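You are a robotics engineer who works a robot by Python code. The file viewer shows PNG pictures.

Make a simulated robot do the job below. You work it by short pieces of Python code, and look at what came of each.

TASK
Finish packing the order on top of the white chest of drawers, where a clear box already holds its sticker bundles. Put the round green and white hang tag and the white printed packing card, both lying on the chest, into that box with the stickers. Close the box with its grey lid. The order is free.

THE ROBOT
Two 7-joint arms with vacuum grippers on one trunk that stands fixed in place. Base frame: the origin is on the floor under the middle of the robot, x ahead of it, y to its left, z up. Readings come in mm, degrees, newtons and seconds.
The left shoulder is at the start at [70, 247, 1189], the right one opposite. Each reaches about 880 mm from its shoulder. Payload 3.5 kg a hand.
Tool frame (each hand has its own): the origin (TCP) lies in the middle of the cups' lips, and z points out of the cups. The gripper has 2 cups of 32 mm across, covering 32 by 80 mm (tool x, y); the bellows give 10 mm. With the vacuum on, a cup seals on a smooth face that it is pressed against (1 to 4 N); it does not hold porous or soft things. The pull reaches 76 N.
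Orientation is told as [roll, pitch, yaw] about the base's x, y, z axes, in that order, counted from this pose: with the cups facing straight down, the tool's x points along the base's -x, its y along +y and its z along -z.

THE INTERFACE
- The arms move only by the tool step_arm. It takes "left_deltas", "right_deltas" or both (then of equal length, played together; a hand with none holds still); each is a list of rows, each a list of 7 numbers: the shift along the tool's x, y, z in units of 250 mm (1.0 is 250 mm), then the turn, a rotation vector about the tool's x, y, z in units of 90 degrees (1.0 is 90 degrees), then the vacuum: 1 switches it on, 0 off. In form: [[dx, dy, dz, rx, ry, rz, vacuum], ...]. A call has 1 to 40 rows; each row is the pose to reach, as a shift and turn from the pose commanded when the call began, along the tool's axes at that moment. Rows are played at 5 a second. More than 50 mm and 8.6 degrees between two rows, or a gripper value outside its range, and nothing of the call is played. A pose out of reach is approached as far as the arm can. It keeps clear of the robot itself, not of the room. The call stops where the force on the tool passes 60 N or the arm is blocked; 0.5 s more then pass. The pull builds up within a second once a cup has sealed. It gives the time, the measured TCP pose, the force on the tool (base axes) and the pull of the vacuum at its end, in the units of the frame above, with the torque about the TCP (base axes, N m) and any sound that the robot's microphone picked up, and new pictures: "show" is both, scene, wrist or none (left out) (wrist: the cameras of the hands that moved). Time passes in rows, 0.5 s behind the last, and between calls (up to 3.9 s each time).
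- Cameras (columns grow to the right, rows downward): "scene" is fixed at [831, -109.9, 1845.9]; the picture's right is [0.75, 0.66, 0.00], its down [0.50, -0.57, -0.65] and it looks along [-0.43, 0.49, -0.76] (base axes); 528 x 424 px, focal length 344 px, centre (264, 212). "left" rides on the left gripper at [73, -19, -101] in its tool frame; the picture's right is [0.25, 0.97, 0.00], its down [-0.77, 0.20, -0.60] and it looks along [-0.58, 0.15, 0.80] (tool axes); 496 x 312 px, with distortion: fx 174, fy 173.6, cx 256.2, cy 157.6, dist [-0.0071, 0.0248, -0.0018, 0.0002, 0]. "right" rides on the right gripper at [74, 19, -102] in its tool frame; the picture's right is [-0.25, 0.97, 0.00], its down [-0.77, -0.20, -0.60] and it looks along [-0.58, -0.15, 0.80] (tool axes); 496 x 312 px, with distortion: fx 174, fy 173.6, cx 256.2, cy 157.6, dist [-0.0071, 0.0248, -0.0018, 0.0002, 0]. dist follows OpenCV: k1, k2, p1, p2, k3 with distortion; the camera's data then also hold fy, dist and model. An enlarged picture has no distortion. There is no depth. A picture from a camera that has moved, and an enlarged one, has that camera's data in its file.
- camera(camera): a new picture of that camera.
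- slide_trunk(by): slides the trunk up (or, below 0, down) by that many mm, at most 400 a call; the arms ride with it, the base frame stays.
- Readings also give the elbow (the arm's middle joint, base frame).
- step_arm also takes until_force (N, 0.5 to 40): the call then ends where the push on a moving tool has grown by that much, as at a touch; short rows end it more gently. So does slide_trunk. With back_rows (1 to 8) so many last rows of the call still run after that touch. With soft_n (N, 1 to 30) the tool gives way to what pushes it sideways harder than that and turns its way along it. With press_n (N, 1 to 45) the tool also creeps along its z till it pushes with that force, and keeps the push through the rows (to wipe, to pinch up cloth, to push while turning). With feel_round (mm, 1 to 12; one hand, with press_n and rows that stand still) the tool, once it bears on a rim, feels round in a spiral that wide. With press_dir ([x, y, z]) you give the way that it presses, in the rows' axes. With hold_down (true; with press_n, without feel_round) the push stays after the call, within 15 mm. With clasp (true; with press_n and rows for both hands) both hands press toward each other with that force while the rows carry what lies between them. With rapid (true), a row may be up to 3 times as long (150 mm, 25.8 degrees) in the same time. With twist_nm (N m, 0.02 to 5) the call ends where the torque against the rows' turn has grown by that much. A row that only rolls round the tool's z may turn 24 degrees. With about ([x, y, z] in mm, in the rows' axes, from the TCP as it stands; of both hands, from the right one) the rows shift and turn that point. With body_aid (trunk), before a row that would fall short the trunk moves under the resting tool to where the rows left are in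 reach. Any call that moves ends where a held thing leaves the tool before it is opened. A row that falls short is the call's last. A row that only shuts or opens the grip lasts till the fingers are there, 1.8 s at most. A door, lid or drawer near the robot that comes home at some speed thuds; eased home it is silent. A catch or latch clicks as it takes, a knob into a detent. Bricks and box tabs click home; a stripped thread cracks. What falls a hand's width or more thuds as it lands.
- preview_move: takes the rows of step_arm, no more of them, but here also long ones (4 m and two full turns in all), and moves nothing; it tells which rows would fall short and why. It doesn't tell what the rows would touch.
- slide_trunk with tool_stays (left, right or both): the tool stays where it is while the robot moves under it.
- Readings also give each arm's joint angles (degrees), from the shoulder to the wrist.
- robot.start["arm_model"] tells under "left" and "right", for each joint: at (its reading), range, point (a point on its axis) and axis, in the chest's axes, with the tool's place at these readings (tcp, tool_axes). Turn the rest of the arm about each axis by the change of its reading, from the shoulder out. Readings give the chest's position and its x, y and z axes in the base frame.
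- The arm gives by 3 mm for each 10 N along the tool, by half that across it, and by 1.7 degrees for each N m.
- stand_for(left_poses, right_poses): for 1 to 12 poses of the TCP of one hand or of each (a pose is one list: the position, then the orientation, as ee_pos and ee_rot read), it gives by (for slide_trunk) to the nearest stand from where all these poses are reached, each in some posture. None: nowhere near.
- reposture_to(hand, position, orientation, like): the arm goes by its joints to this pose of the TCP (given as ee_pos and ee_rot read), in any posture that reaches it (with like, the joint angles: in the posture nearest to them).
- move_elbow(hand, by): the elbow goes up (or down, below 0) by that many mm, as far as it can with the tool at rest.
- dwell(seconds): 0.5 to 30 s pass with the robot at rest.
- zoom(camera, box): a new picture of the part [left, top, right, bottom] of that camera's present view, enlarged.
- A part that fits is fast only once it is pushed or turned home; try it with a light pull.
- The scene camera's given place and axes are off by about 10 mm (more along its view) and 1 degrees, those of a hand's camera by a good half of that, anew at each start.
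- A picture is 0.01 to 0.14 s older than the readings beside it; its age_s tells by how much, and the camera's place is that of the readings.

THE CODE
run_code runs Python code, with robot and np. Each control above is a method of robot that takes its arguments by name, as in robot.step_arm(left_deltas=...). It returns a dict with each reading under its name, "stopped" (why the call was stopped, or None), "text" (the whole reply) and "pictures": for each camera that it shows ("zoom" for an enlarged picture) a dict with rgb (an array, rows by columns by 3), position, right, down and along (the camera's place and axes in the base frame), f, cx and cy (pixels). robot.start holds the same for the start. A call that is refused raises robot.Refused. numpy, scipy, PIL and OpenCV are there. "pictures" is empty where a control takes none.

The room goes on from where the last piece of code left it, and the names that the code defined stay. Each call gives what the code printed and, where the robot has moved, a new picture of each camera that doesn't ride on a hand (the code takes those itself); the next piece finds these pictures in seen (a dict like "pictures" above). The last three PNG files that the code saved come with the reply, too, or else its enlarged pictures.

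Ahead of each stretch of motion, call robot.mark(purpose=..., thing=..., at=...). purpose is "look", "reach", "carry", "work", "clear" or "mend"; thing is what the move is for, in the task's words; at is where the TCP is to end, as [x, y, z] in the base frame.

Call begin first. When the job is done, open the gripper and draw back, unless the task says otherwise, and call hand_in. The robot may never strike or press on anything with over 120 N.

Request:
begin()

```text
The code runs in /workdir/runs/start0.
time_s: 0.0
left_ee_pos: [383.2, 453.6, 1360.8]
left_ee_rot: [0.0, 0.0, 0.0]
left_wrist_force: [0.1, 0.4, -0.5]
left_torque: [0.01, 0.0, 0.01]
left_pull: 0.0
left_joint angles: [169.6, 2.2, -52.6, 83.5, -77.4, -82.9, 25.0]
left_elbow: [149.6, 285.5, 1533.9]
right_ee_pos: [383.7, 61.6, 1320.7]
right_ee_rot: [0.0, 0.0, 0.1]
right_wrist_force: [-0.3, 0.2, 0.8]
right_torque: [-0.03, 0.0, -0.04]
right_pull: 0.1
right_joint angles: [166.6, -7.9, 56.8, 83.3, 44.1, -80.0, 13.2]
right_elbow: [168.2, -171.9, 1526.1]
trunk travel left (down, up): [-685.0, 155.0]
chest position: [1.0, -0.5, 1188.3]
chest axes: [[1.0, -0.0002, -0.0001], [0.0002, 1.0, -0.0002], [0.0001, 0.0002, 1.0]]
at 0 s; pictures: scene
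```

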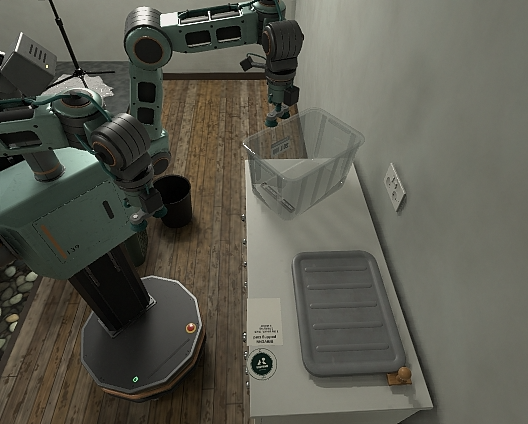

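```python
from PIL import Image
import cv2
print(robot.start.keys())
print(robot.start['arm_model'])
def save(p,name,s=1):
    im=Image.fromarray(p['rgb'].astype(np.uint8))
    if s!=1: im=im.resize((int(im.width*s),int(im.height*s)),Image.LANCZOS)
    im.save(name)
sc=robot.start['pictures']['scene']
print({k:v for k,v in sc.items() if k!='rgb'})
z1=robot.zoom(camera='scene',box=[230,90,390,230]);print(z1['text'])
z2=robot.zoom(camera='scene',box=[235,235,445,410])
z3=robot.zoom(camera='scene',box=[225,290,315,390])
for i,z in enumerate([z1,z2,z3]):
    p=z['pictures']['zoom'];print(p['rgb'].shape,{k:v for k,v in p.items() if k!='rgb'});save(p,f'z{i}.png')
```

```text
dict_keys(['stopped', 'text', 'time_s', 'left_ee_pos', 'left_ee_rot', 'left_wrist_force', 'left_torque', 'left_pull', 'left_joint angles', 'left_elbow', 'right_ee_pos', 'right_ee_rot', 'right_wrist_force', 'right_torque', 'right_pull', 'right_joint angles', 'right_elbow', 'trunk travel left (down, up)', 'chest position', 'chest axes', 'pictures', 'arm_model'])
{'left': {'at': [169.6, 2.19, -52.59, 83.45, -77.44, -82.9, 25.04], 'range': [[-66.0, 170.0], [-23.0, 147.0], [-147.0, 147.0], [2.0, 144.0], [-84.0, 84.0], [-115.0, 115.0], [-172.0, 172.0]], 'point': [[69.9, 174.0, 0.1], [69.9, 246.5, 0.1], [89.2, 250.6, 105.5], [152.7, 284.8, 346.9], [312.1, 486.2, 371.0], [381.9, 453.5, 361.4], [381.9, 453.5, 306.4]], 'axis': [[0.0, -1.0, -0.0002], [-0.9836, 0.0, 0.1805], [-0.1804, -0.038, -0.9829], [-0.7855, 0.607, 0.1207], [0.1117, -0.0528, 0.9923], [-0.4234, -0.9059, -0.0005], [-0.0002, -0.0005, 1.0]], 'slides': [False, False, False, False, False, False, False], 'tcp': [382.0, 453.6, 171.4], 'tool_axes': [[-1.0, 0.0003, -0.0002], [0.0003, 1.0, 0.0005], [0.0002, 0.0005, -1.0]]}, 'right': {'at': [166.59, -7.93, 56.81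, 83.26, 44.12, -80.01, 13.22], 'range': [[-66.0, 170.0], [-23.0, 147.0], [-147.0, 147.0], [2.0, 144.0], [-84.0, 84.0], [-115.0, 115.0], [-172.0, 172.0]], 'point': [[69.9, -174.4, 0.1], [69.9, -246.9, 0.0], [94.5, -232.1, 103.3], [167.7, -171.9, 336.8], [308.4, 44.3, 335.5], [382.9, 61.8, 322.0], [382.9, 61.8, 267.0]], 'axis': [[0.0, -1.0, -0.0002], [0.9727, 0.0, -0.2319], [0.2297, 0.1379, 0.9634], [-0.8316, 0.5421, 0.1207], [-0.1688, -0.0397, -0.9849], [0.2286, -0.9735, 0.0], [0.0001, 0.0, -1.0]], 'slides': [False, False, False, False, False, False, False], 'tcp': [382.9, 61.8, 132.0], 'tool_axes': [[-1.0, 0.0, -0.0001], [0.0, 1.0, 0.0], [0.0001, 0.0, -1.0]]}}
{'position': array([ 831. , -109.9, 1845.9]), 'right': array([0.7539, 0.6569, 0.    ]), 'down': array([ 0.5007, -0.5746, -0.6475]), 'along': array([-0.4253,  0.4881, -0.7621]), 'f': 343.5, 'cx': 264.0, 'cy': 212.0, 'age_s': 0.135}
3.03 times; it has an f, cx and cy of its own
(424, 528, 3) {'position': array([ 831. , -109.9, 1845.9]), 'right': array([0.7539, 0.6569, 0.    ]), 'down': array([ 0.5007, -0.5746, -0.6475]), 'along': array([-0.4253,  0.4881, -0.7621]), 'f': 1040.4, 'cx': 124.7, 'cy': 369.5, 'age_s': 0.135}
(424, 528, 3) {'position': array([ 831. , -109.9, 1845.9]), 'right': array([0.7539, 0.6569, 0.    ]), 'down': array([ 0.5007, -0.5746, -0.6475]), 'along': array([-0.4253,  0.4881, -0.7621]), 'f': 832.3, 'cx': 79.9, 'cy': -55.7, 'age_s': 0.135}
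(424, 528, 3) {'position': array([ 831. , -109.9, 1845.9]), 'right': array([0.7539, 0.6569, 0.    ]), 'down': array([ 0.5007, -0.5746, -0.6475]), 'along': array([-0.4253,  0.4881, -0.7621]), 'f': 1456.6, 'cx': 238.6, 'cy': -330.7, 'age_s': 0.135}
at 0 s; pictures: z0.png, z1.png, z2.png
```

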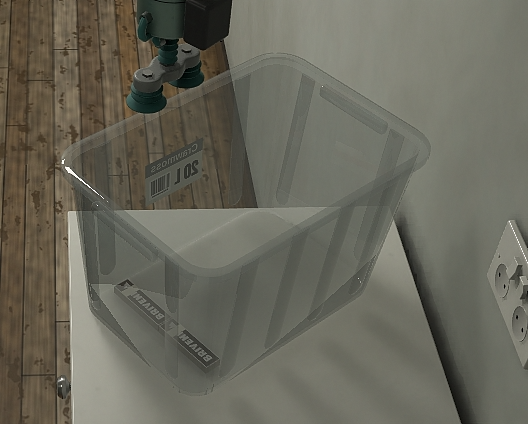

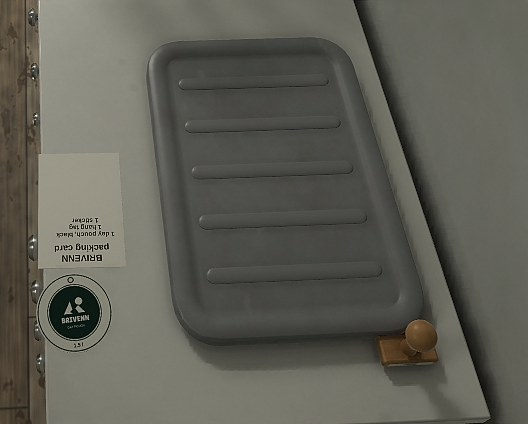

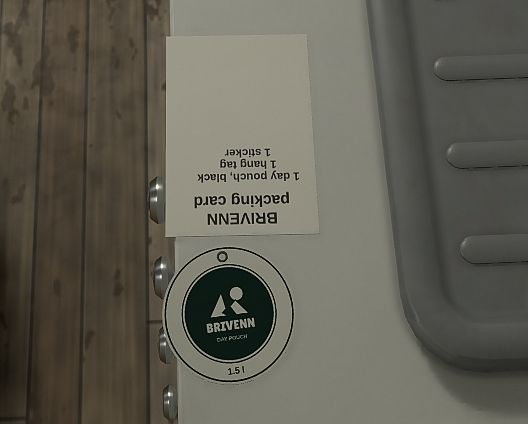

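```python
L0=robot.camera(camera='left')['pictures']['left'];R0=robot.camera(camera='right')['pictures']['right']
for p in (L0,R0): print({k:v for k,v in p.items() if k!='rgb'})
save(L0,'l.png',2);save(R0,'r.png',2);save(sc,'s.png',2)
```

```text
{'position': array([ 309. ,  435.6, 1461. ]), 'right': array([-0.2512,  0.9679,  0.0012]), 'down': array([0.7707, 0.1992, 0.6053]), 'along': array([ 0.5856,  0.153 , -0.796 ]), 'f': 174.0, 'cx': 256.2, 'cy': 157.6, 'fy': 173.6, 'dist': array([-0.0071,  0.0248, -0.0018,  0.0002,  0.    ]), 'model': 'radial', 'age_s': 0.123}
{'position': array([ 310.4,   81.8, 1423.4]), 'right': array([0.2529, 0.9675, 0.0015]), 'down': array([ 0.7708, -0.2024,  0.6041]), 'along': array([ 0.5848, -0.1516, -0.7968]), 'f': 174.0, 'cx': 256.2, 'cy': 157.6, 'fy': 173.6, 'dist': array([-0.0071,  0.0248, -0.0018,  0.0002,  0.    ]), 'model': 'radial', 'age_s': 0.104}
at 0 s; pictures: l.png, r.png, s.png
```

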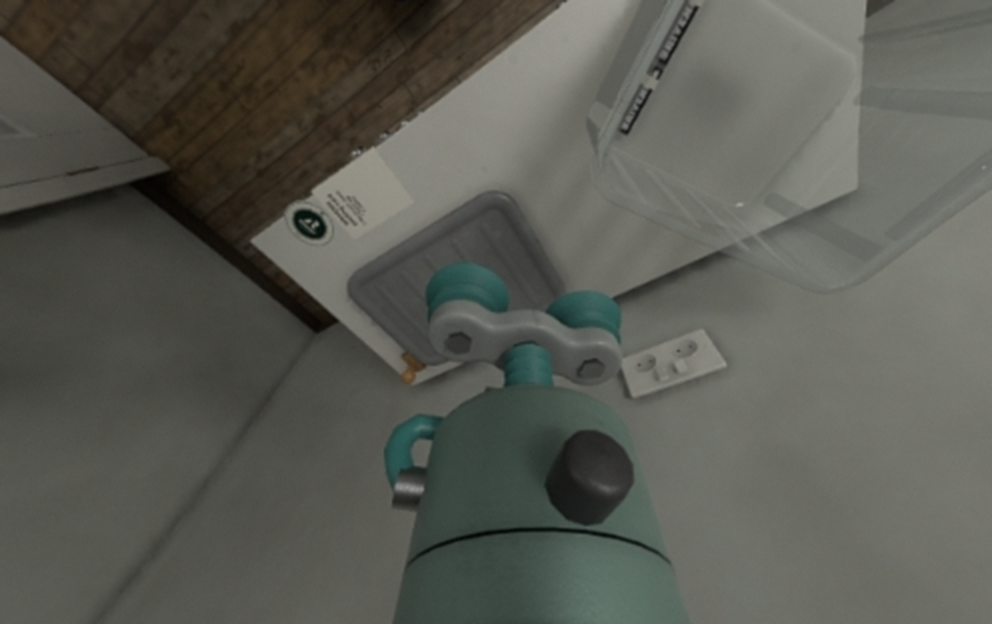

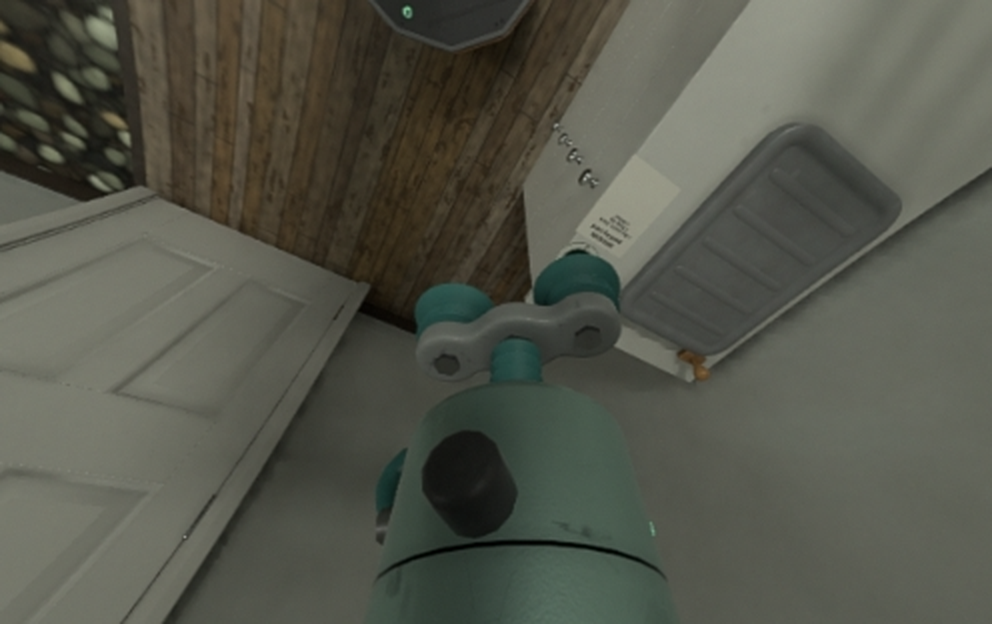

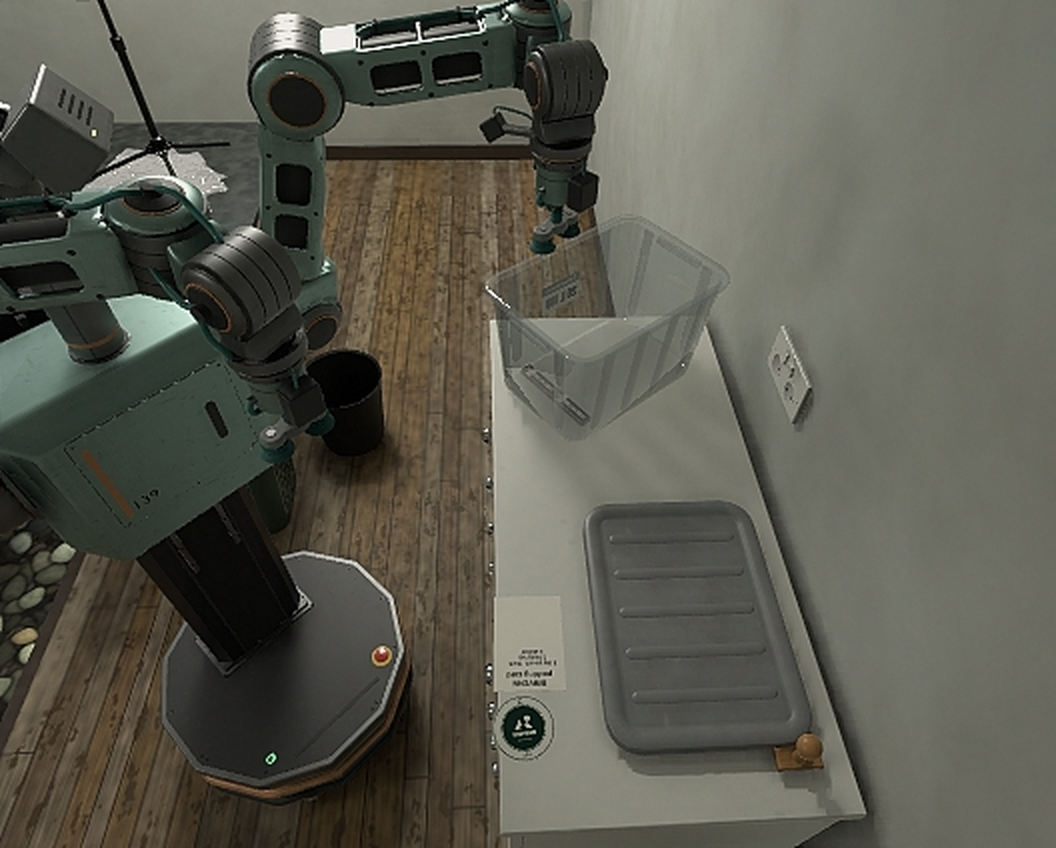

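```python
def zoom(cam,box,name=None):
    p=robot.zoom(camera=cam,box=box)['pictures']['zoom']
    if name: save(p,name,2)
    return p
ZL1=zoom('left',[115,60,295,200],'a.png')
ZR1=zoom('right',[260,50,470,200],'b.png')
ZL2=zoom('left',[280,0,496,160],'c.png')
for p in (ZL1,ZR1,ZL2): print(p['rgb'].shape,{k:v for k,v in p.items() if k!='rgb'})
```

```text
(312, 496, 3) {'position': array([ 309. ,  435.6, 1461. ]), 'right': array([-0.2512,  0.9679,  0.0012]), 'down': array([0.7707, 0.1992, 0.6053]), 'along': array([ 0.5856,  0.153 , -0.796 ]), 'f': 387.3, 'cx': 360.8, 'cy': 216.7, 'age_s': 0.123}
(312, 496, 3) {'position': array([ 310.4,   81.8, 1423.4]), 'right': array([0.2529, 0.9675, 0.0015]), 'down': array([ 0.7708, -0.2024,  0.6041]), 'along': array([ 0.5848, -0.1516, -0.7968]), 'f': 361.6, 'cx': 30.7, 'cy': 223.0, 'age_s': 0.104}
(312, 496, 3) {'position': array([ 309. ,  435.6, 1461. ]), 'right': array([-0.2512,  0.9679,  0.0012]), 'down': array([0.7707, 0.1992, 0.6053]), 'along': array([ 0.5856,  0.153 , -0.796 ]), 'f': 342.5, 'cx': 7.1, 'cy': 306.0, 'age_s': 0.123}
at 0 s; pictures: a.png, b.png, c.png
```

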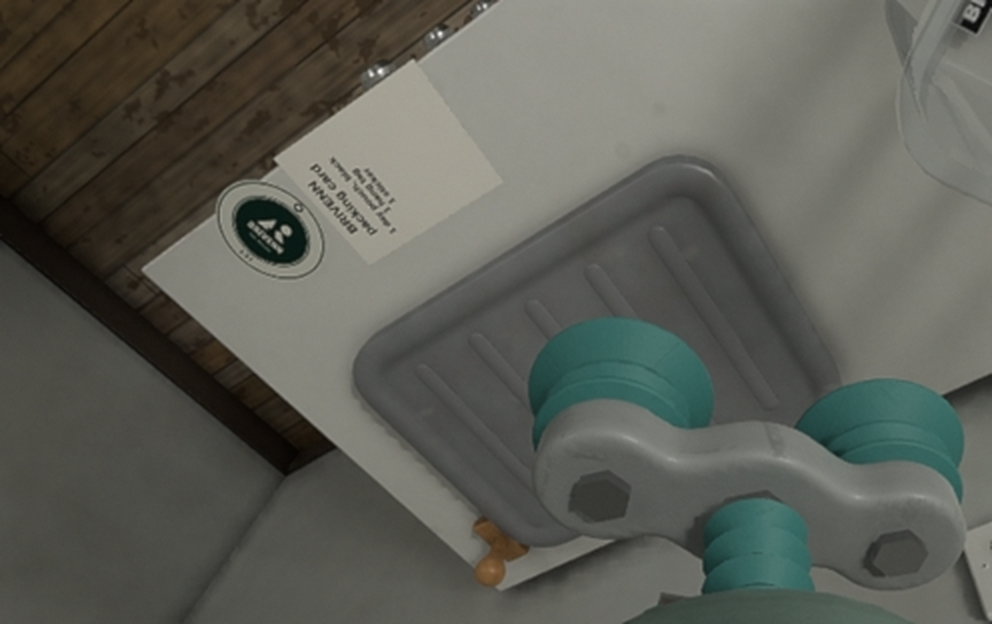

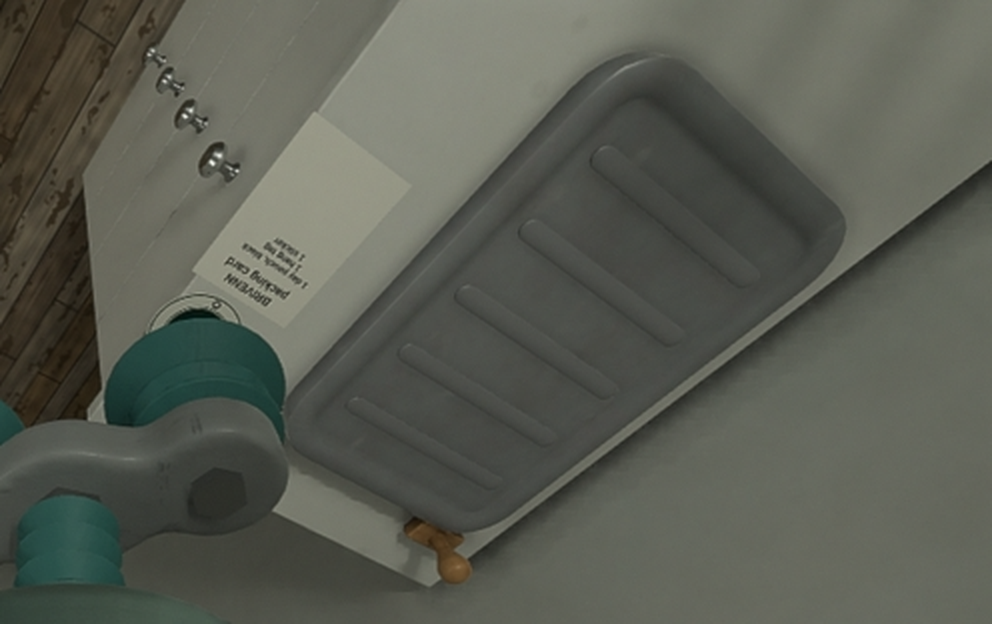

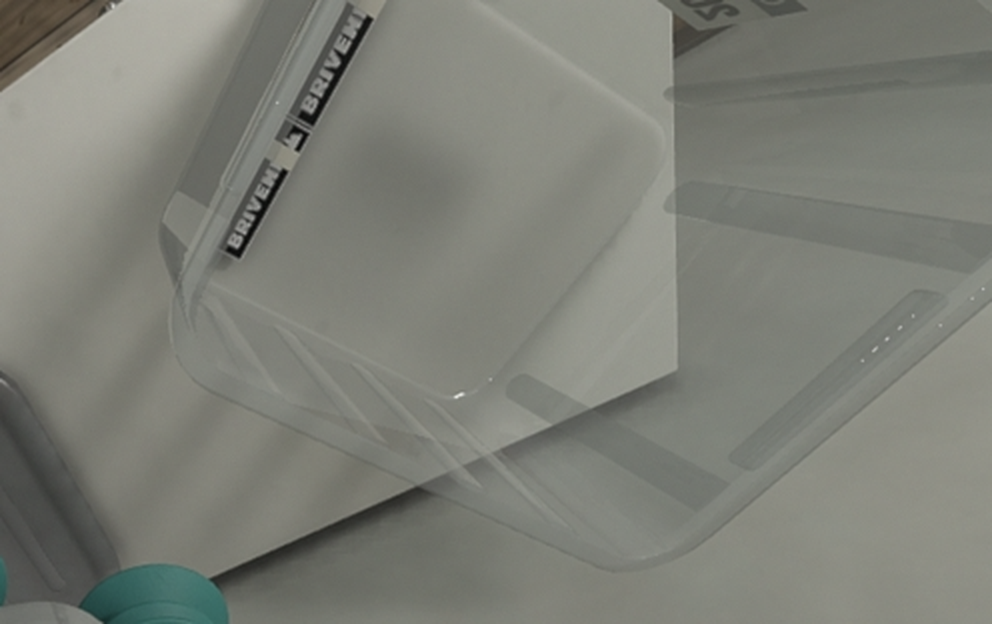

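```python
from scipy.spatial.transform import Rotation as Rot
from scipy.optimize import least_squares
np.set_printoptions(precision=1,suppress=True,linewidth=150)
def Rm(p): return np.array([p['right'],p['down'],p['along']]).T
def ray(p,u,v):
    if 'dist' in p:
        K=np.array([[p['f'],0,p['cx']],[0,p['fy'],p['cy']],[0,0,1]])
        x,y=cv2.undistortPoints(np.array([[[u,v]]],float),K,np.array(p['dist']))[0,0]
    else: x,y=(u-p['cx'])/p['f'],(v-p['cy'])/p['f']
    d=Rm(p)@np.array([x,y,1.]);return np.array(p['position'],float),d/np.linalg.norm(d)
def proj(p,X):
    X=np.atleast_2d(X).astype(float);c=(X-p['position'])@Rm(p)
    if 'dist' in p:
        K=np.array([[p['f'],0,p['cx']],[0,p['fy'],p['cy']],[0,0,1]])
        return cv2.projectPoints(c,np.zeros(3),np.zeros(3),K,np.array(p['dist']))[0][:,0]
    return c[:,:2]/c[:,2:]*p['f']+[p['cx'],p['cy']]
def tri(obs):
    A=np.zeros((3,3));b=np.zeros(3);rs=[ray(*o) for o in obs]
    for o,d in rs:
        M=np.eye(3)-np.outer(d,d);A+=M;b+=M@o
    X=np.linalg.solve(A,b)
    return X,np.array([np.linalg.norm(np.cross(X-o,d)) for o,d in rs])
def onz(p,u,v,z):
    o,d=ray(p,u,v);return o+d*(z-o[2])/d[2]
S1,S2,S3=[z['pictures']['zoom'] for z in (z1,z2,z3)]
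h=lambda u,v:((u+.5)/2-.5,(v+.5)/2-.5)
pts={'A':[(S3,166,36),(ZL1,*h(414,59)),(ZR1,*h(315,111))],
'B':[(S3,306,34),(ZL1,*h(503,181)),(ZR1,*h(411,186))],
'C':[(S3,319,234),(ZL1,*h(369,264)),(ZR1,*h(283,327))],
'D':[(S3,165,236),(ZL1,*h(274,160)),(ZR1,*h(193,272))],
'tag':[(S3,230,314),(ZL1,*h(270,231))],
'hole':[(S3,222,256.5),(ZL1,*h(298,208)),(ZR1,*h(217,304))],
'cFR':[(sc,*h(501,833)),(ZL1,*h(142,270))],
'cBR':[(sc,*h(866,815)),(ZL1,*h(500,590)),(ZR1,*h(428,586))],
'knob':[(S2,421,335),(ZL1,*h(490,572)),(ZR1,*h(455,569))],
}
for k,o in pts.items():
    print(k,*tri(o), tri(o[1:]) if len(o)>2 else '')
```

```text
A [477.9 236.3 842.4] [15.2 15.4  4.1] (array([491.8, 240.9, 814.3]), array([2.6, 2.6]))
B [553.4 307.3 841.9] [14.5 14.8  4.2] (array([570.1, 315.1, 815.1]), array([1.9, 1.9]))
C [654.4 200.2 841.2] [15.8 16.5  4.4] (array([678.8, 203.5, 810. ]), array([2., 2.]))
D [579.4 129.4 845.2] [17.3 17.6  4.7] (array([601.7, 129. , 810.9]), array([2., 2.]))
tag [642.4 122.4 840.3] [16.1 16.1] 
hole [616.  145.1 843.4] [16.6 17.1  3.9] (array([638.8, 145.9, 811.5]), array([2.5, 2.5]))
cFR [706.    9.2 839.9] [19.2 19.2] 
cBR [1047.1  340.9  837.4] [19.7 19.5  4.5] (array([1095.7,  354. ,  806.2]), array([1.7, 1.7]))
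knob [945.7 338.4 902. ] [17.5 17.3  4.3] (array([983.7, 349.8, 877.4]), array([1.3, 1.3]))
at 0 s; pictures: none, as the robot has not moved
```

```python
CL=zoom('left',[205,120,325,200],'a.png')
CR=zoom('right',[200,118,320,198],'b.png')
SCL=zoom('scene',[245,75,315,140]);SCR=zoom('scene',[112,180,182,245])
Image.fromarray(np.hstack([SCL['rgb'],SCR['rgb']]).astype(np.uint8)).resize((1584,636),Image.LANCZOS).save('c.png')
def Rtool(rot): return Rot.from_euler('xyz',rot,degrees=True).as_matrix()@np.diag([-1,1,-1.])
st0=robot.start
for hand,p,q in (('left',CL,SCL),('right',CR,SCR)):
    P=np.array(st0[hand+'_ee_pos']);R=Rtool(st0[hand+'_ee_rot'])
    c=np.array([P+R@[0,s*24,0] for s in (-1,1)])
    print(proj(p,c)*2,proj(q,c)*1.5)
```

```text
[[155.9 240.7]
 [655.7 343.3]] [[308.  442.1]
 [431.2 357.5]]
[[215.8 343.1]
 [706.6 238.7]] [[321.5 472.2]
 [517.5 331.4]]
at 0 s; pictures: a.png, b.png, c.png
```

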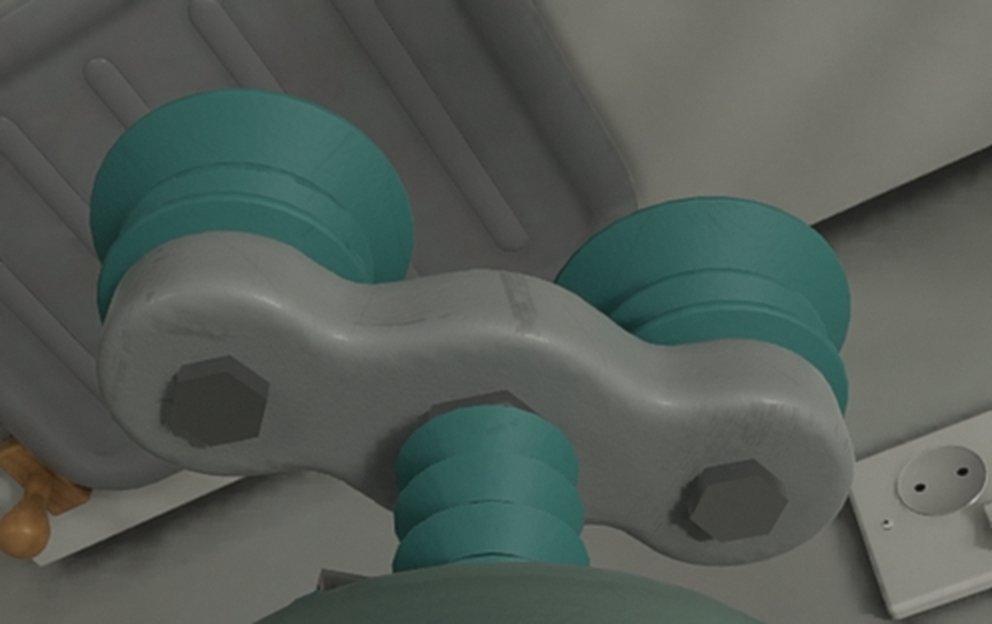

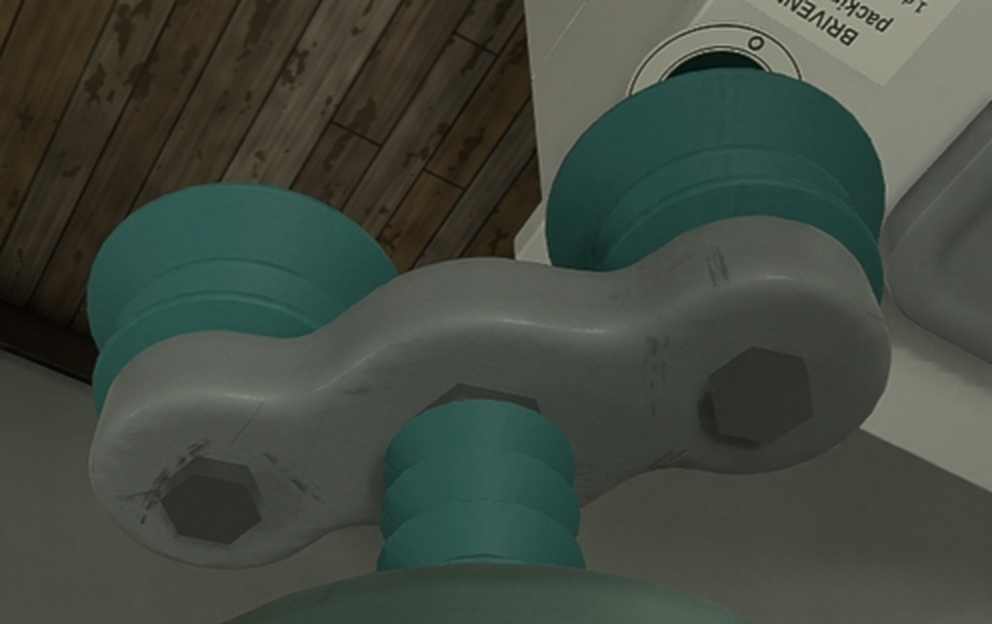

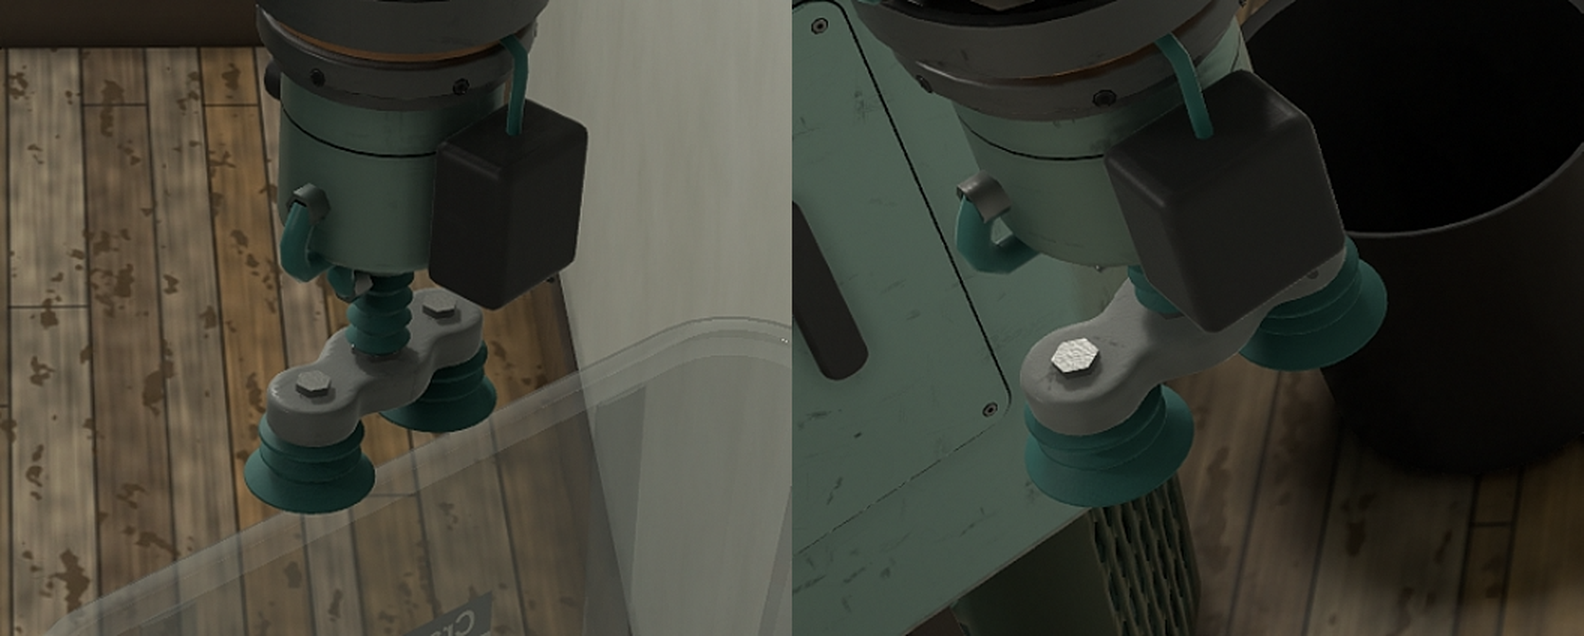

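```python
from scipy import ndimage as ndi
def tealness(p):
    a=p['rgb'].astype(float);return (a[...,1]-a[...,0])/(a[...,1]+a[...,0]+5)
def arcpts(p,c,a0,a1,rmin,rmax,n=14):
    T=ndi.gaussian_filter(tealness(p),0.6);out=[]
    for a in np.radians(np.linspace(a0,a1,n)):
        r=np.arange(rmin,rmax,0.1);u=c[0]+r*np.cos(a);v=c[1]+r*np.sin(a)
        t=ndi.map_coordinates(T,[v,u],order=1)
        i=np.where(t>0.16)[0]
        if len(i): out.append((u[i[-1]],v[i[-1]]))
    return np.array(out)
cupobs=[('left',CL,'left',-1,arcpts(CL,(126,113),175,370,40,95)),
('left',CL,'left',1,arcpts(CL,(350,158),200,360,35,90)),
('right',CR,'right',-1,arcpts(CR,(122,155),180,340,35,90)),
('right',CR,'right',1,arcpts(CR,(358,105),170,360,40,98)),
('scene',SCL,'left',-1,arcpts(SCL,(206.5,316),-5,185,15,50)),
('scene',SCL,'left',1,arcpts(SCL,(291,265),-5,140,12,48)),
('scene',SCR,'right',-1,arcpts(SCR,(211,295),-20,170,25,66)),
('scene',SCR,'right',1,arcpts(SCR,(344,203),-20,130,25,62))]
ims=[]
for p in (CL,CR,SCL,SCR):
    im=p['rgb'].astype(np.uint8).copy()
    for o in cupobs:
        if o[1] is p:
            for u,v in o[4]: cv2.circle(im,(int(round(u)),int(round(v))),1,(255,0,0),-1)
    ims.append(cv2.copyMakeBorder(im,0,424-im.shape[0],0,528-im.shape[1],0))
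Image.fromarray(np.vstack([np.hstack(ims[:2]),np.hstack(ims[2:])])).save('a.png')
def corr(p,d):
    q=dict(p);R=Rm(p);U,_,Vt=np.linalg.svd(R);R=U@Vt
    q['position']=np.array(p['position'])+R@d[:3];R2=R@Rot.from_rotvec(np.radians(d[3:])).as_matrix()
    q['right'],q['down'],q['along']=R2.T;return q
for p in (sc,S1,S2,S3,SCL,SCR): p['cam']='scene'
for p in (L0,ZL1,ZL2,CL): p['cam']='left'
for p in (R0,ZR1,CR): p['cam']='right'
cupO=[(o[1],np.array(st0[o[2]+'_ee_pos']),Rtool(st0[o[2]+'_ee_rot']),o[3],o[4]) for o in cupobs]
flat=['A','B','C','D','tag','hole','cFR','cBR']
def BA(pts,cupO,flat,ztop=None,verbose=True):
    names=list(pts)
    def unpack(x): return {'scene':x[0:6],'left':x[6:12],'right':x[12:18]},x[18],x[19],x[20:].reshape(-1,3)
    def res(x,parts=False):
        D,zt,rc,X=unpack(x);r=[D['scene']/[8,8,14,.8,.8,.8],D['left']/[5,5,7,.5,.5,.5],D['right']/[5,5,7,.5,.5,.5],[(rc-16)/.5]]
        cache={}
        def C(p):
            if id(p) not in cache: cache[id(p)]=corr(p,D[p['cam']])
            return cache[id(p)]
        pr={}
        for n,P in zip(names,X):
            e=np.concatenate([(proj(C(p),P)[0]-[u,v])/np.hypot(0.6,p['f']*0.0008) for p,u,v in pts[n]]);r.append(e);pr[n]=e
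            if n in flat: r.append([(P[2]-zt)/1.0])
        for i,(p,P,R,s,uv) in enumerate(cupO):
            q=C(p);c=P+R@[0,24*s,0];n=R[:,2]
            d=np.c_[(uv-[q['cx'],q['cy']])/q['f'],np.ones(len(uv))]@Rm(q).T;o=q['position']
            Y=o+d*(((c-o)@n)/(d@n))[:,None]
            e=(np.linalg.norm(Y-c,axis=1)-rc)/(2.0 if p['cam']=='scene' else .4);r.append(e);pr[f'cup{i}']=e
        if ztop is not None: r.append([(zt-ztop)/0.7])
        return pr if parts else np.concatenate(r)
    x0=np.r_[np.zeros(18),830,16,np.concatenate([tri(pts[n])[0] for n in names])]
    s=least_squares(res,x0,loss='soft_l1',f_scale=2);D,zt,rc,X=unpack(s.x)
    sd=np.sqrt(np.diag(np.linalg.inv(s.jac.T@s.jac)))
    if verbose:
        with np.printoptions(precision=2): print(D,zt,rc,sd[:20])
        pr=res(s.x,True)
        for n,P,e in zip(names,X,sd[20:].reshape(-1,3)): print(n,P,e,pr[n])
        print([round(float(np.sqrt(np.mean(v**2))),2) for k,v in pr.items() if k.startswith('cup')])
    return D,zt,dict(zip(names,X))
D,zt,XP=BA(pts,cupO,flat)
```

```text
{'scene': array([ -2.01,   0.22, -14.95,   0.22,   0.52,  -1.69]), 'left': array([ -5.63,   2.09, -15.3 ,   0.21,  -0.42,  -0.02]), 'right': array([-2.69,  1.98, -7.49, -0.24,  0.31,  0.11])} 849.9140794469522 16.278983727518163 [3.89 3.86 2.22 0.28 0.28 0.15 0.6  0.47 0.59 0.19 0.23 0.16 0.34 0.54 0.59 0.23 0.13 0.17 4.16 0.13]
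A [480.5 234.5 849.8] [2.  1.8 4.2] [ 0.3 -0.2 -0.2  0.  -0.2 -0.1]
B [556.3 306.2 849.9] [2.2 2.  4.2] [-0.3  0.1  0.1  0.4  0.1 -0.2]
C [658.6 199.1 849.6] [2.6 1.7 4.2] [-0.5 -0.   0.   0.2  0.4  0.4]
D [583.5 127.4 850.5] [2.3 1.6 4.2] [ 1.1  0.4 -0.1 -0.6 -0.4 -0.7]
tag [648.7 119.  849.9] [2.6 1.7 4.2] [-0.8  0.   0.5  0.7]
hole [620.3 143.4 850. ] [2.4 1.6 4.2] [ 0.1 -0.1  0.3 -0.4 -0.4  0.4]
cFR [713.5   5.9 849.8] [3.  2.  4.3] [ 0.8 -0.2 -0.4 -0.2]
cBR [1053.1  342.2  849.7] [4.9 2.9 4.3] [-0.  -0.  -0.4 -0.1  0.4  0.2]
knob [951.2 339.  913.2] [3.6 2.5 4. ] [ 0.1 -0.1 -0.  -0.1 -0.   0.1]
[0.18, 0.24, 0.16, 1.26, 0.19, 0.1, 1.5, 0.31]
at 0 s; pictures: a.png
```

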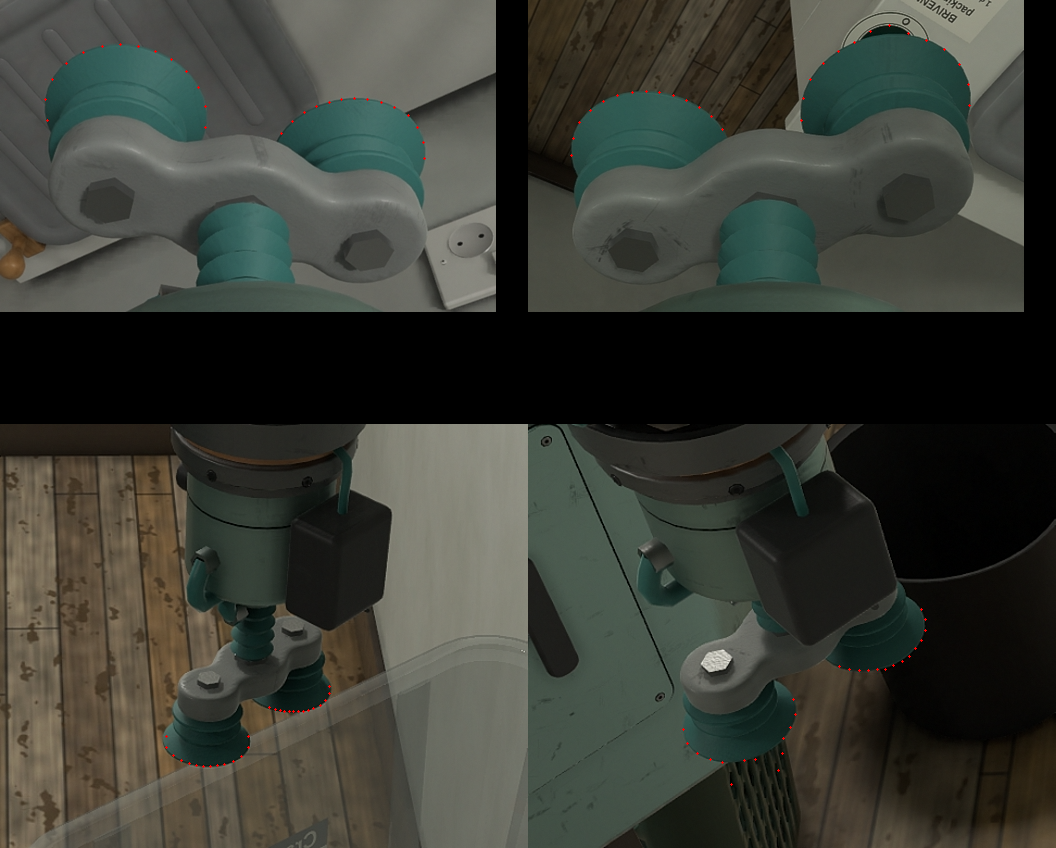

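```python
def cupres(o):
    p,P,R,s,uv=o;q=corr(p,D[p['cam']]);c=P+R@[0,24*s,0]
    return np.array([np.linalg.norm(onz(q,u,v,c[2])-c)-16.2 for u,v in uv])
cupO=[(*o[:4],o[4][np.abs(cupres(o))<(1.2 if o[0]['cam']=='scene' else .4)]) for o in cupO]
D,zt,XP=BA(pts,cupO,flat)
def zoom(cam,box,name=None):
    p=robot.zoom(camera=cam,box=box)['pictures']['zoom'];p['cam']=cam
    if name: save(p,name,2)
    return p
C=lambda p:corr(p,D[p['cam']])
def enh(p,name,s=2,lo=1,hi=99.5):
    a=p['rgb'].astype(float);l,hh=np.percentile(a,[lo,hi]);a=np.clip((a-l)/(hh-l),0,1)*255
    Image.fromarray(a.astype(np.uint8)).resize((int(a.shape[1]*s),int(a.shape[0]*s)),Image.LANCZOS).save(name)
SB=zoom('scene',[236,102,372,224]);enh(SB,'a.png',2.5)
SLid=zoom('scene',[280,243,425,388]);enh(SLid,'b.png',2.5)
LB=zoom('left',[286,0,496,150]);enh(LB,'c.png',2.5)
```

```text
{'scene': array([  0.32,   0.42, -15.75,   0.22,   0.38,  -1.75]), 'left': array([ -5.79,   2.16, -15.42,   0.25,  -0.35,  -0.07]), 'right': array([-2.75,  1.73, -7.68, -0.29,  0.33, -0.04])} 848.8768274406794 16.32548587920913 [3.87 3.86 2.23 0.28 0.28 0.15 0.59 0.47 0.59 0.19 0.23 0.16 0.34 0.54 0.58 0.23 0.13 0.17 4.15 0.13]
A [480.5 234.4 848.8] [2.  1.8 4.2] [ 0.3 -0.2 -0.3 -0.1 -0.1 -0. ]
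B [556.3 306.4 848.9] [2.2 2.  4.1] [-0.3  0.2  0.   0.3  0.2 -0.1]
C [658.9 199.3 848.6] [2.6 1.7 4.2] [-0.6 -0.   0.   0.2  0.5  0.4]
D [583.9 127.3 849.5] [2.4 1.6 4.2] [ 1.1  0.4 -0.1 -0.6 -0.3 -0.8]
tag [649.2 119.  848.9] [2.6 1.7 4.2] [-0.8  0.   0.5  0.8]
hole [620.7 143.4 849. ] [2.4 1.6 4.2] [ 0.1 -0.   0.3 -0.4 -0.3  0.4]
cFR [714.2   6.  848.7] [3.  2.  4.3] [ 0.7 -0.2 -0.4 -0.2]
cBR [1053.5  343.4  848.7] [4.9 2.9 4.3] [-0.  -0.  -0.3 -0.   0.3  0.1]
knob [951.5 340.  912.3] [3.6 2.5 4. ] [ 0.  -0.1  0.1 -0.1 -0.2  0.1]
[0.12, 0.2, 0.15, 0.31, 0.2, 0.11, 0.17, 0.21]
at 0 s; pictures: a.png, b.png, c.png
```

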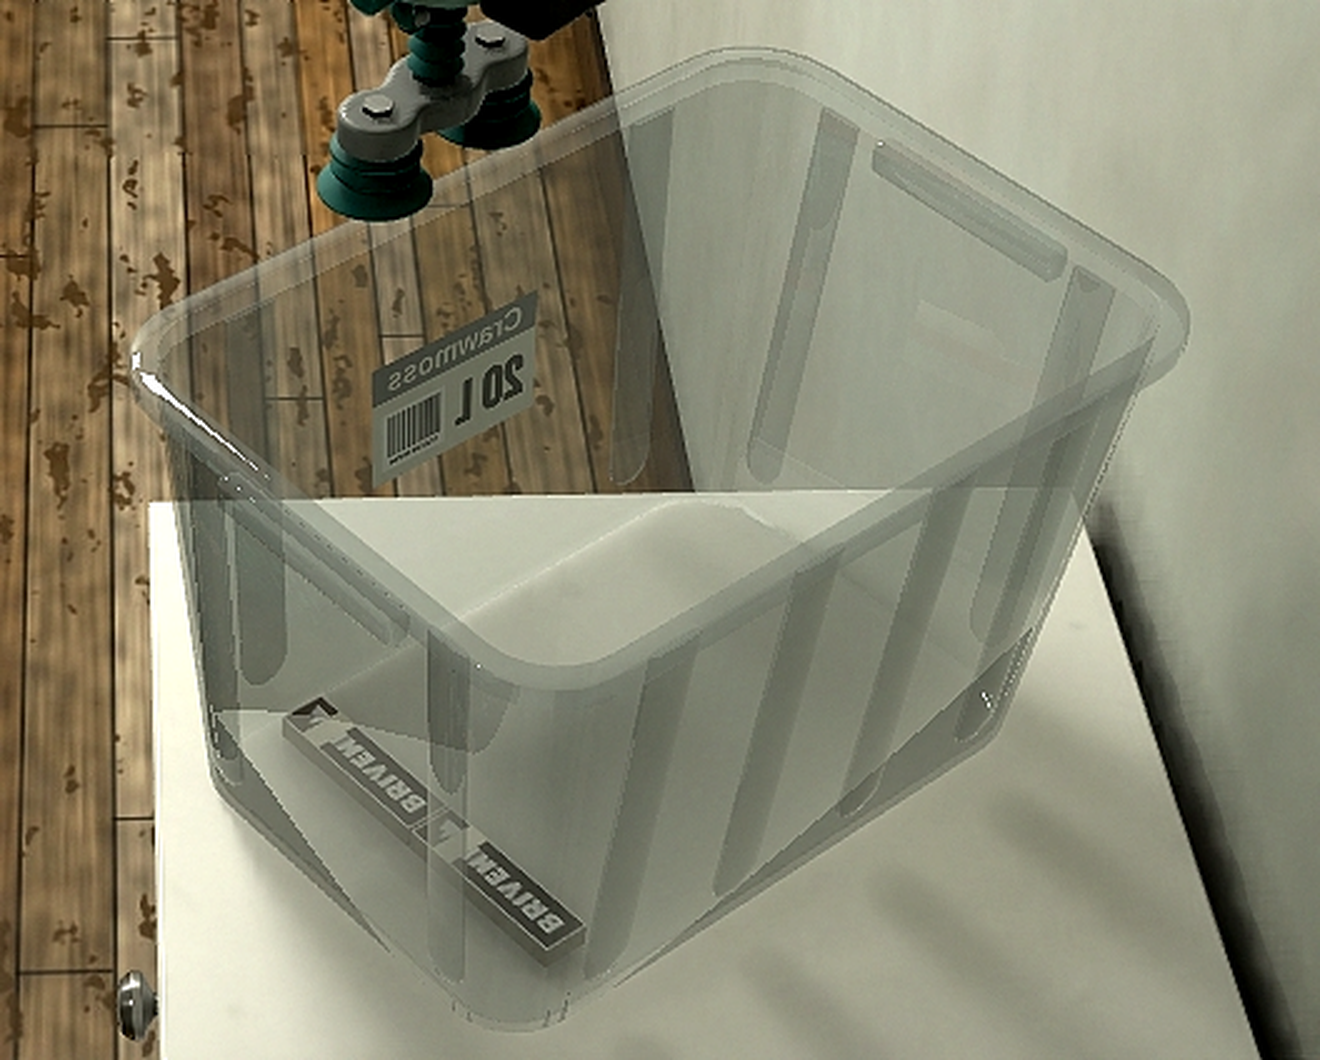

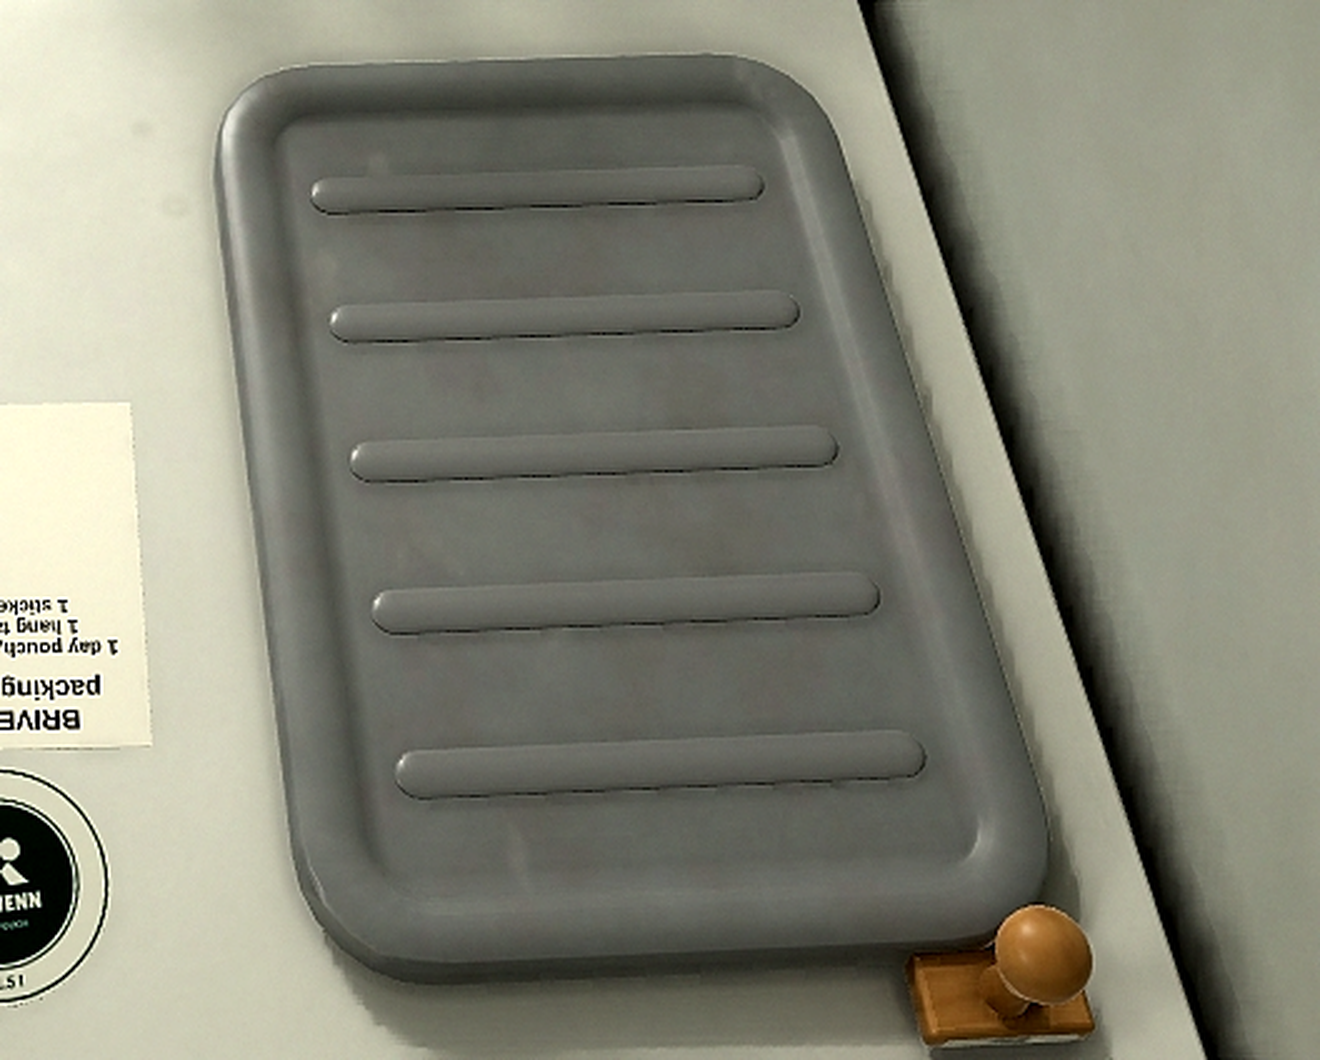

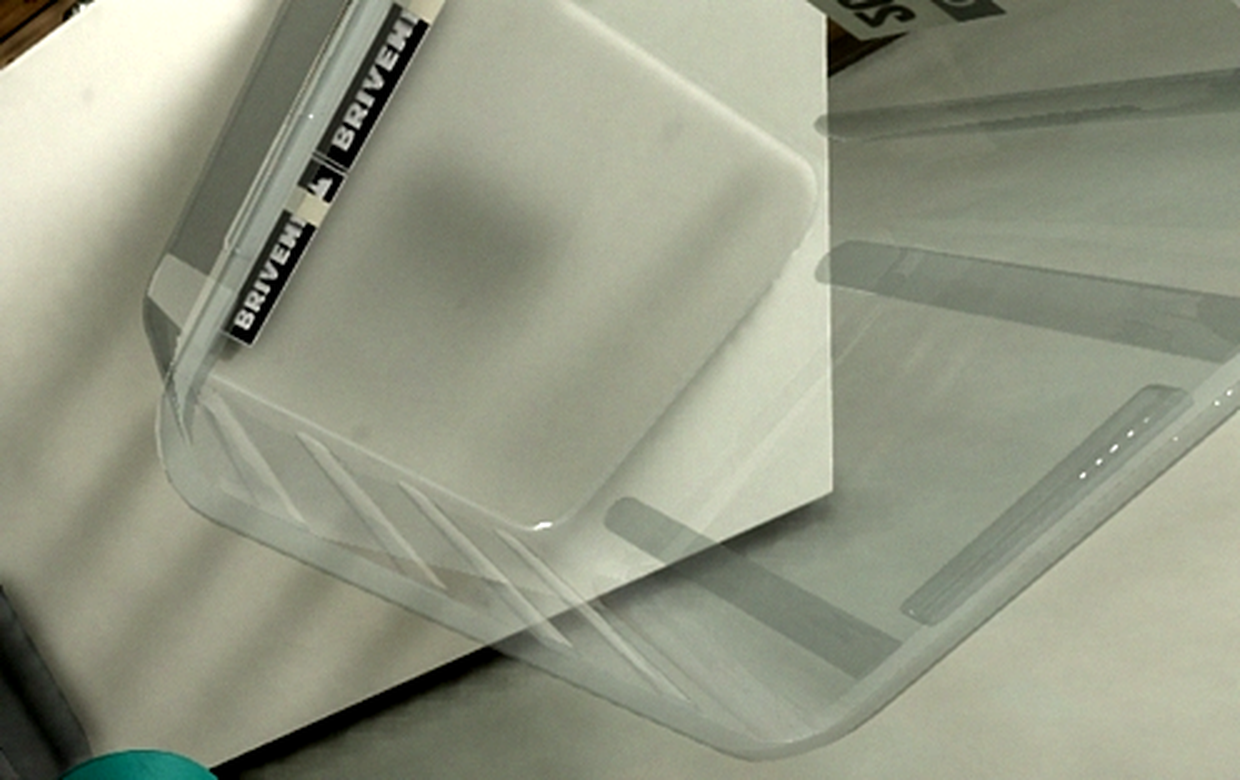

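```python
g=lambda u,v,s=2.5:((u+.5)/s-.5,(v+.5)/s-.5)
ribS=[((311,195),(764,183)),((330,323),(799,310)),((350,462),(838,446)),((372,612),(880,594)),((395,775),(926,754))]
ribR=[((595,150),(757,283)),((523,224),(684,342)),((458,288),(615,395)),((401,346),(555,442)),((350,399),(502,486))]
ribL=[((655,227),(776,407)),((590,265),None),((530,300),None),((474,334),None),((420,365),None)]
ribs=np.zeros((5,2,3))
for i in range(5):
    for j in range(2):
        o=[(C(SLid),*g(*ribS[i][j])),(C(ZR1),*h(*ribR[i][j]))]
        if ribL[i][j]: o.append((C(ZL1),*h(*ribL[i][j])))
        X,e=tri(o);ribs[i,j]=X;print(i,j,X,e)
def sdrr(P,cx,cy,th,a,b,r):
    c,s=np.cos(np.radians(th)),np.sin(np.radians(th));d=P[:,:2]-[cx,cy]
    q=np.abs(np.c_[d@[c,s],d@[-s,c]])-[a-r,b-r]
    return np.linalg.norm(np.maximum(q,0),axis=1)+np.minimum(q.max(1),0)-r
rimS=[(200,291),(260,263),(330,230),(560,120),(640,84),(690,60),(740,46),(790,52),(850,82),(1000,171),(1150,261),(1189,320),(1150,385),(555,690),(170,425),(133,370)]
rimL=[(200,511),(350,580),(500,650),(700,742),(770,761),(850,730),(1000,605),(1200,430),(157,430)]
rimO=[(SB,*g(*q)) for q in rimS]+[(LB,*g(*q)) for q in rimL]
def f(x): return sdrr(np.array([onz(C(p),u,v,x[6]) for p,u,v in rimO]),*x[:6])
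s=least_squares(f,[350,650,80,190,140,30,1080]);print(s.x,s.fun);box=s.x
def rect(p,z,c,th,w,hh,mm=0.5):
    u,v=np.meshgrid((np.arange(int(w/mm))+.5)*mm-w/2,(np.arange(int(hh/mm))+.5)*mm-hh/2);cs,sn=np.cos(np.radians(th)),np.sin(np.radians(th))
    X=np.c_[c[0]+(u*cs+v*sn).ravel(),c[1]+(u*sn-v*cs).ravel(),np.full(u.size,z)]
    uv=proj(p,X).reshape(*u.shape,2).astype(np.float32)
    return cv2.remap(p['rgb'].astype(np.uint8),uv[...,0],uv[...,1],cv2.INTER_CUBIC)
lc=ribs.mean((0,1));d=(ribs[0]-ribs[4]).mean(0);lth=np.degrees(np.arctan2(d[1],d[0]));print(lc,lth,np.linalg.norm(d)/4)
Image.fromarray(np.clip(rect(C(SLid),lc[2],lc,lth,500,400)*1.8,0,255).astype(np.uint8)).save('a.png')
Image.fromarray(np.clip(rect(C(SB),box[6],box,box[2],500,400)*1.6,0,255).astype(np.uint8)).save('b.png')
Image.fromarray(np.clip(rect(C(sc),zt,[550,450],0,1200,1200,1.2)*1.4,0,255).astype(np.uint8)).save('c.png')
```

```text
0 0 [555.6 433.2 866.8] [0.6 0.8 0.4]
0 1 [703.8 581.6 868. ] [1.  1.7 1.3]
1 0 [601.7 386.9 868.1] [0.4 0.5 0.2]
1 1 [749.9 535.5 869.3] [1.7 1.7]
2 0 [647.4 341.2 867.3] [0.4 0.7 0.4]
2 1 [795.9 489.2 868.9] [0.7 0.7]
3 0 [693.4 295.9 867.2] [0.3 0.7 0.9]
3 1 [841.9 444.2 867.6] [0.6 0.6]
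4 0 [739.  250.1 868. ] [0.6 0.4 0.4]
4 1 [887.9 398.9 868.4] [1.2 1.2]
[ 288.6  738.2   81.4  197.6  141.5   48.7 1086.6] [ 0.  -0.2 -0.2  0.5 -0.5 -0.3  1.5 -0.2 -2.5  0.6  3.  -1.4  3.5 -2.9  1.9 -0.9 -0.8 -1.5 -0.8 -0.4  2.5  1.6 -0.1 -3.4  1.1]
[721.6 415.7 868. ] 135.13495577669568 64.8191130602795
at 0 s; pictures: a.png, b.png, c.png
```

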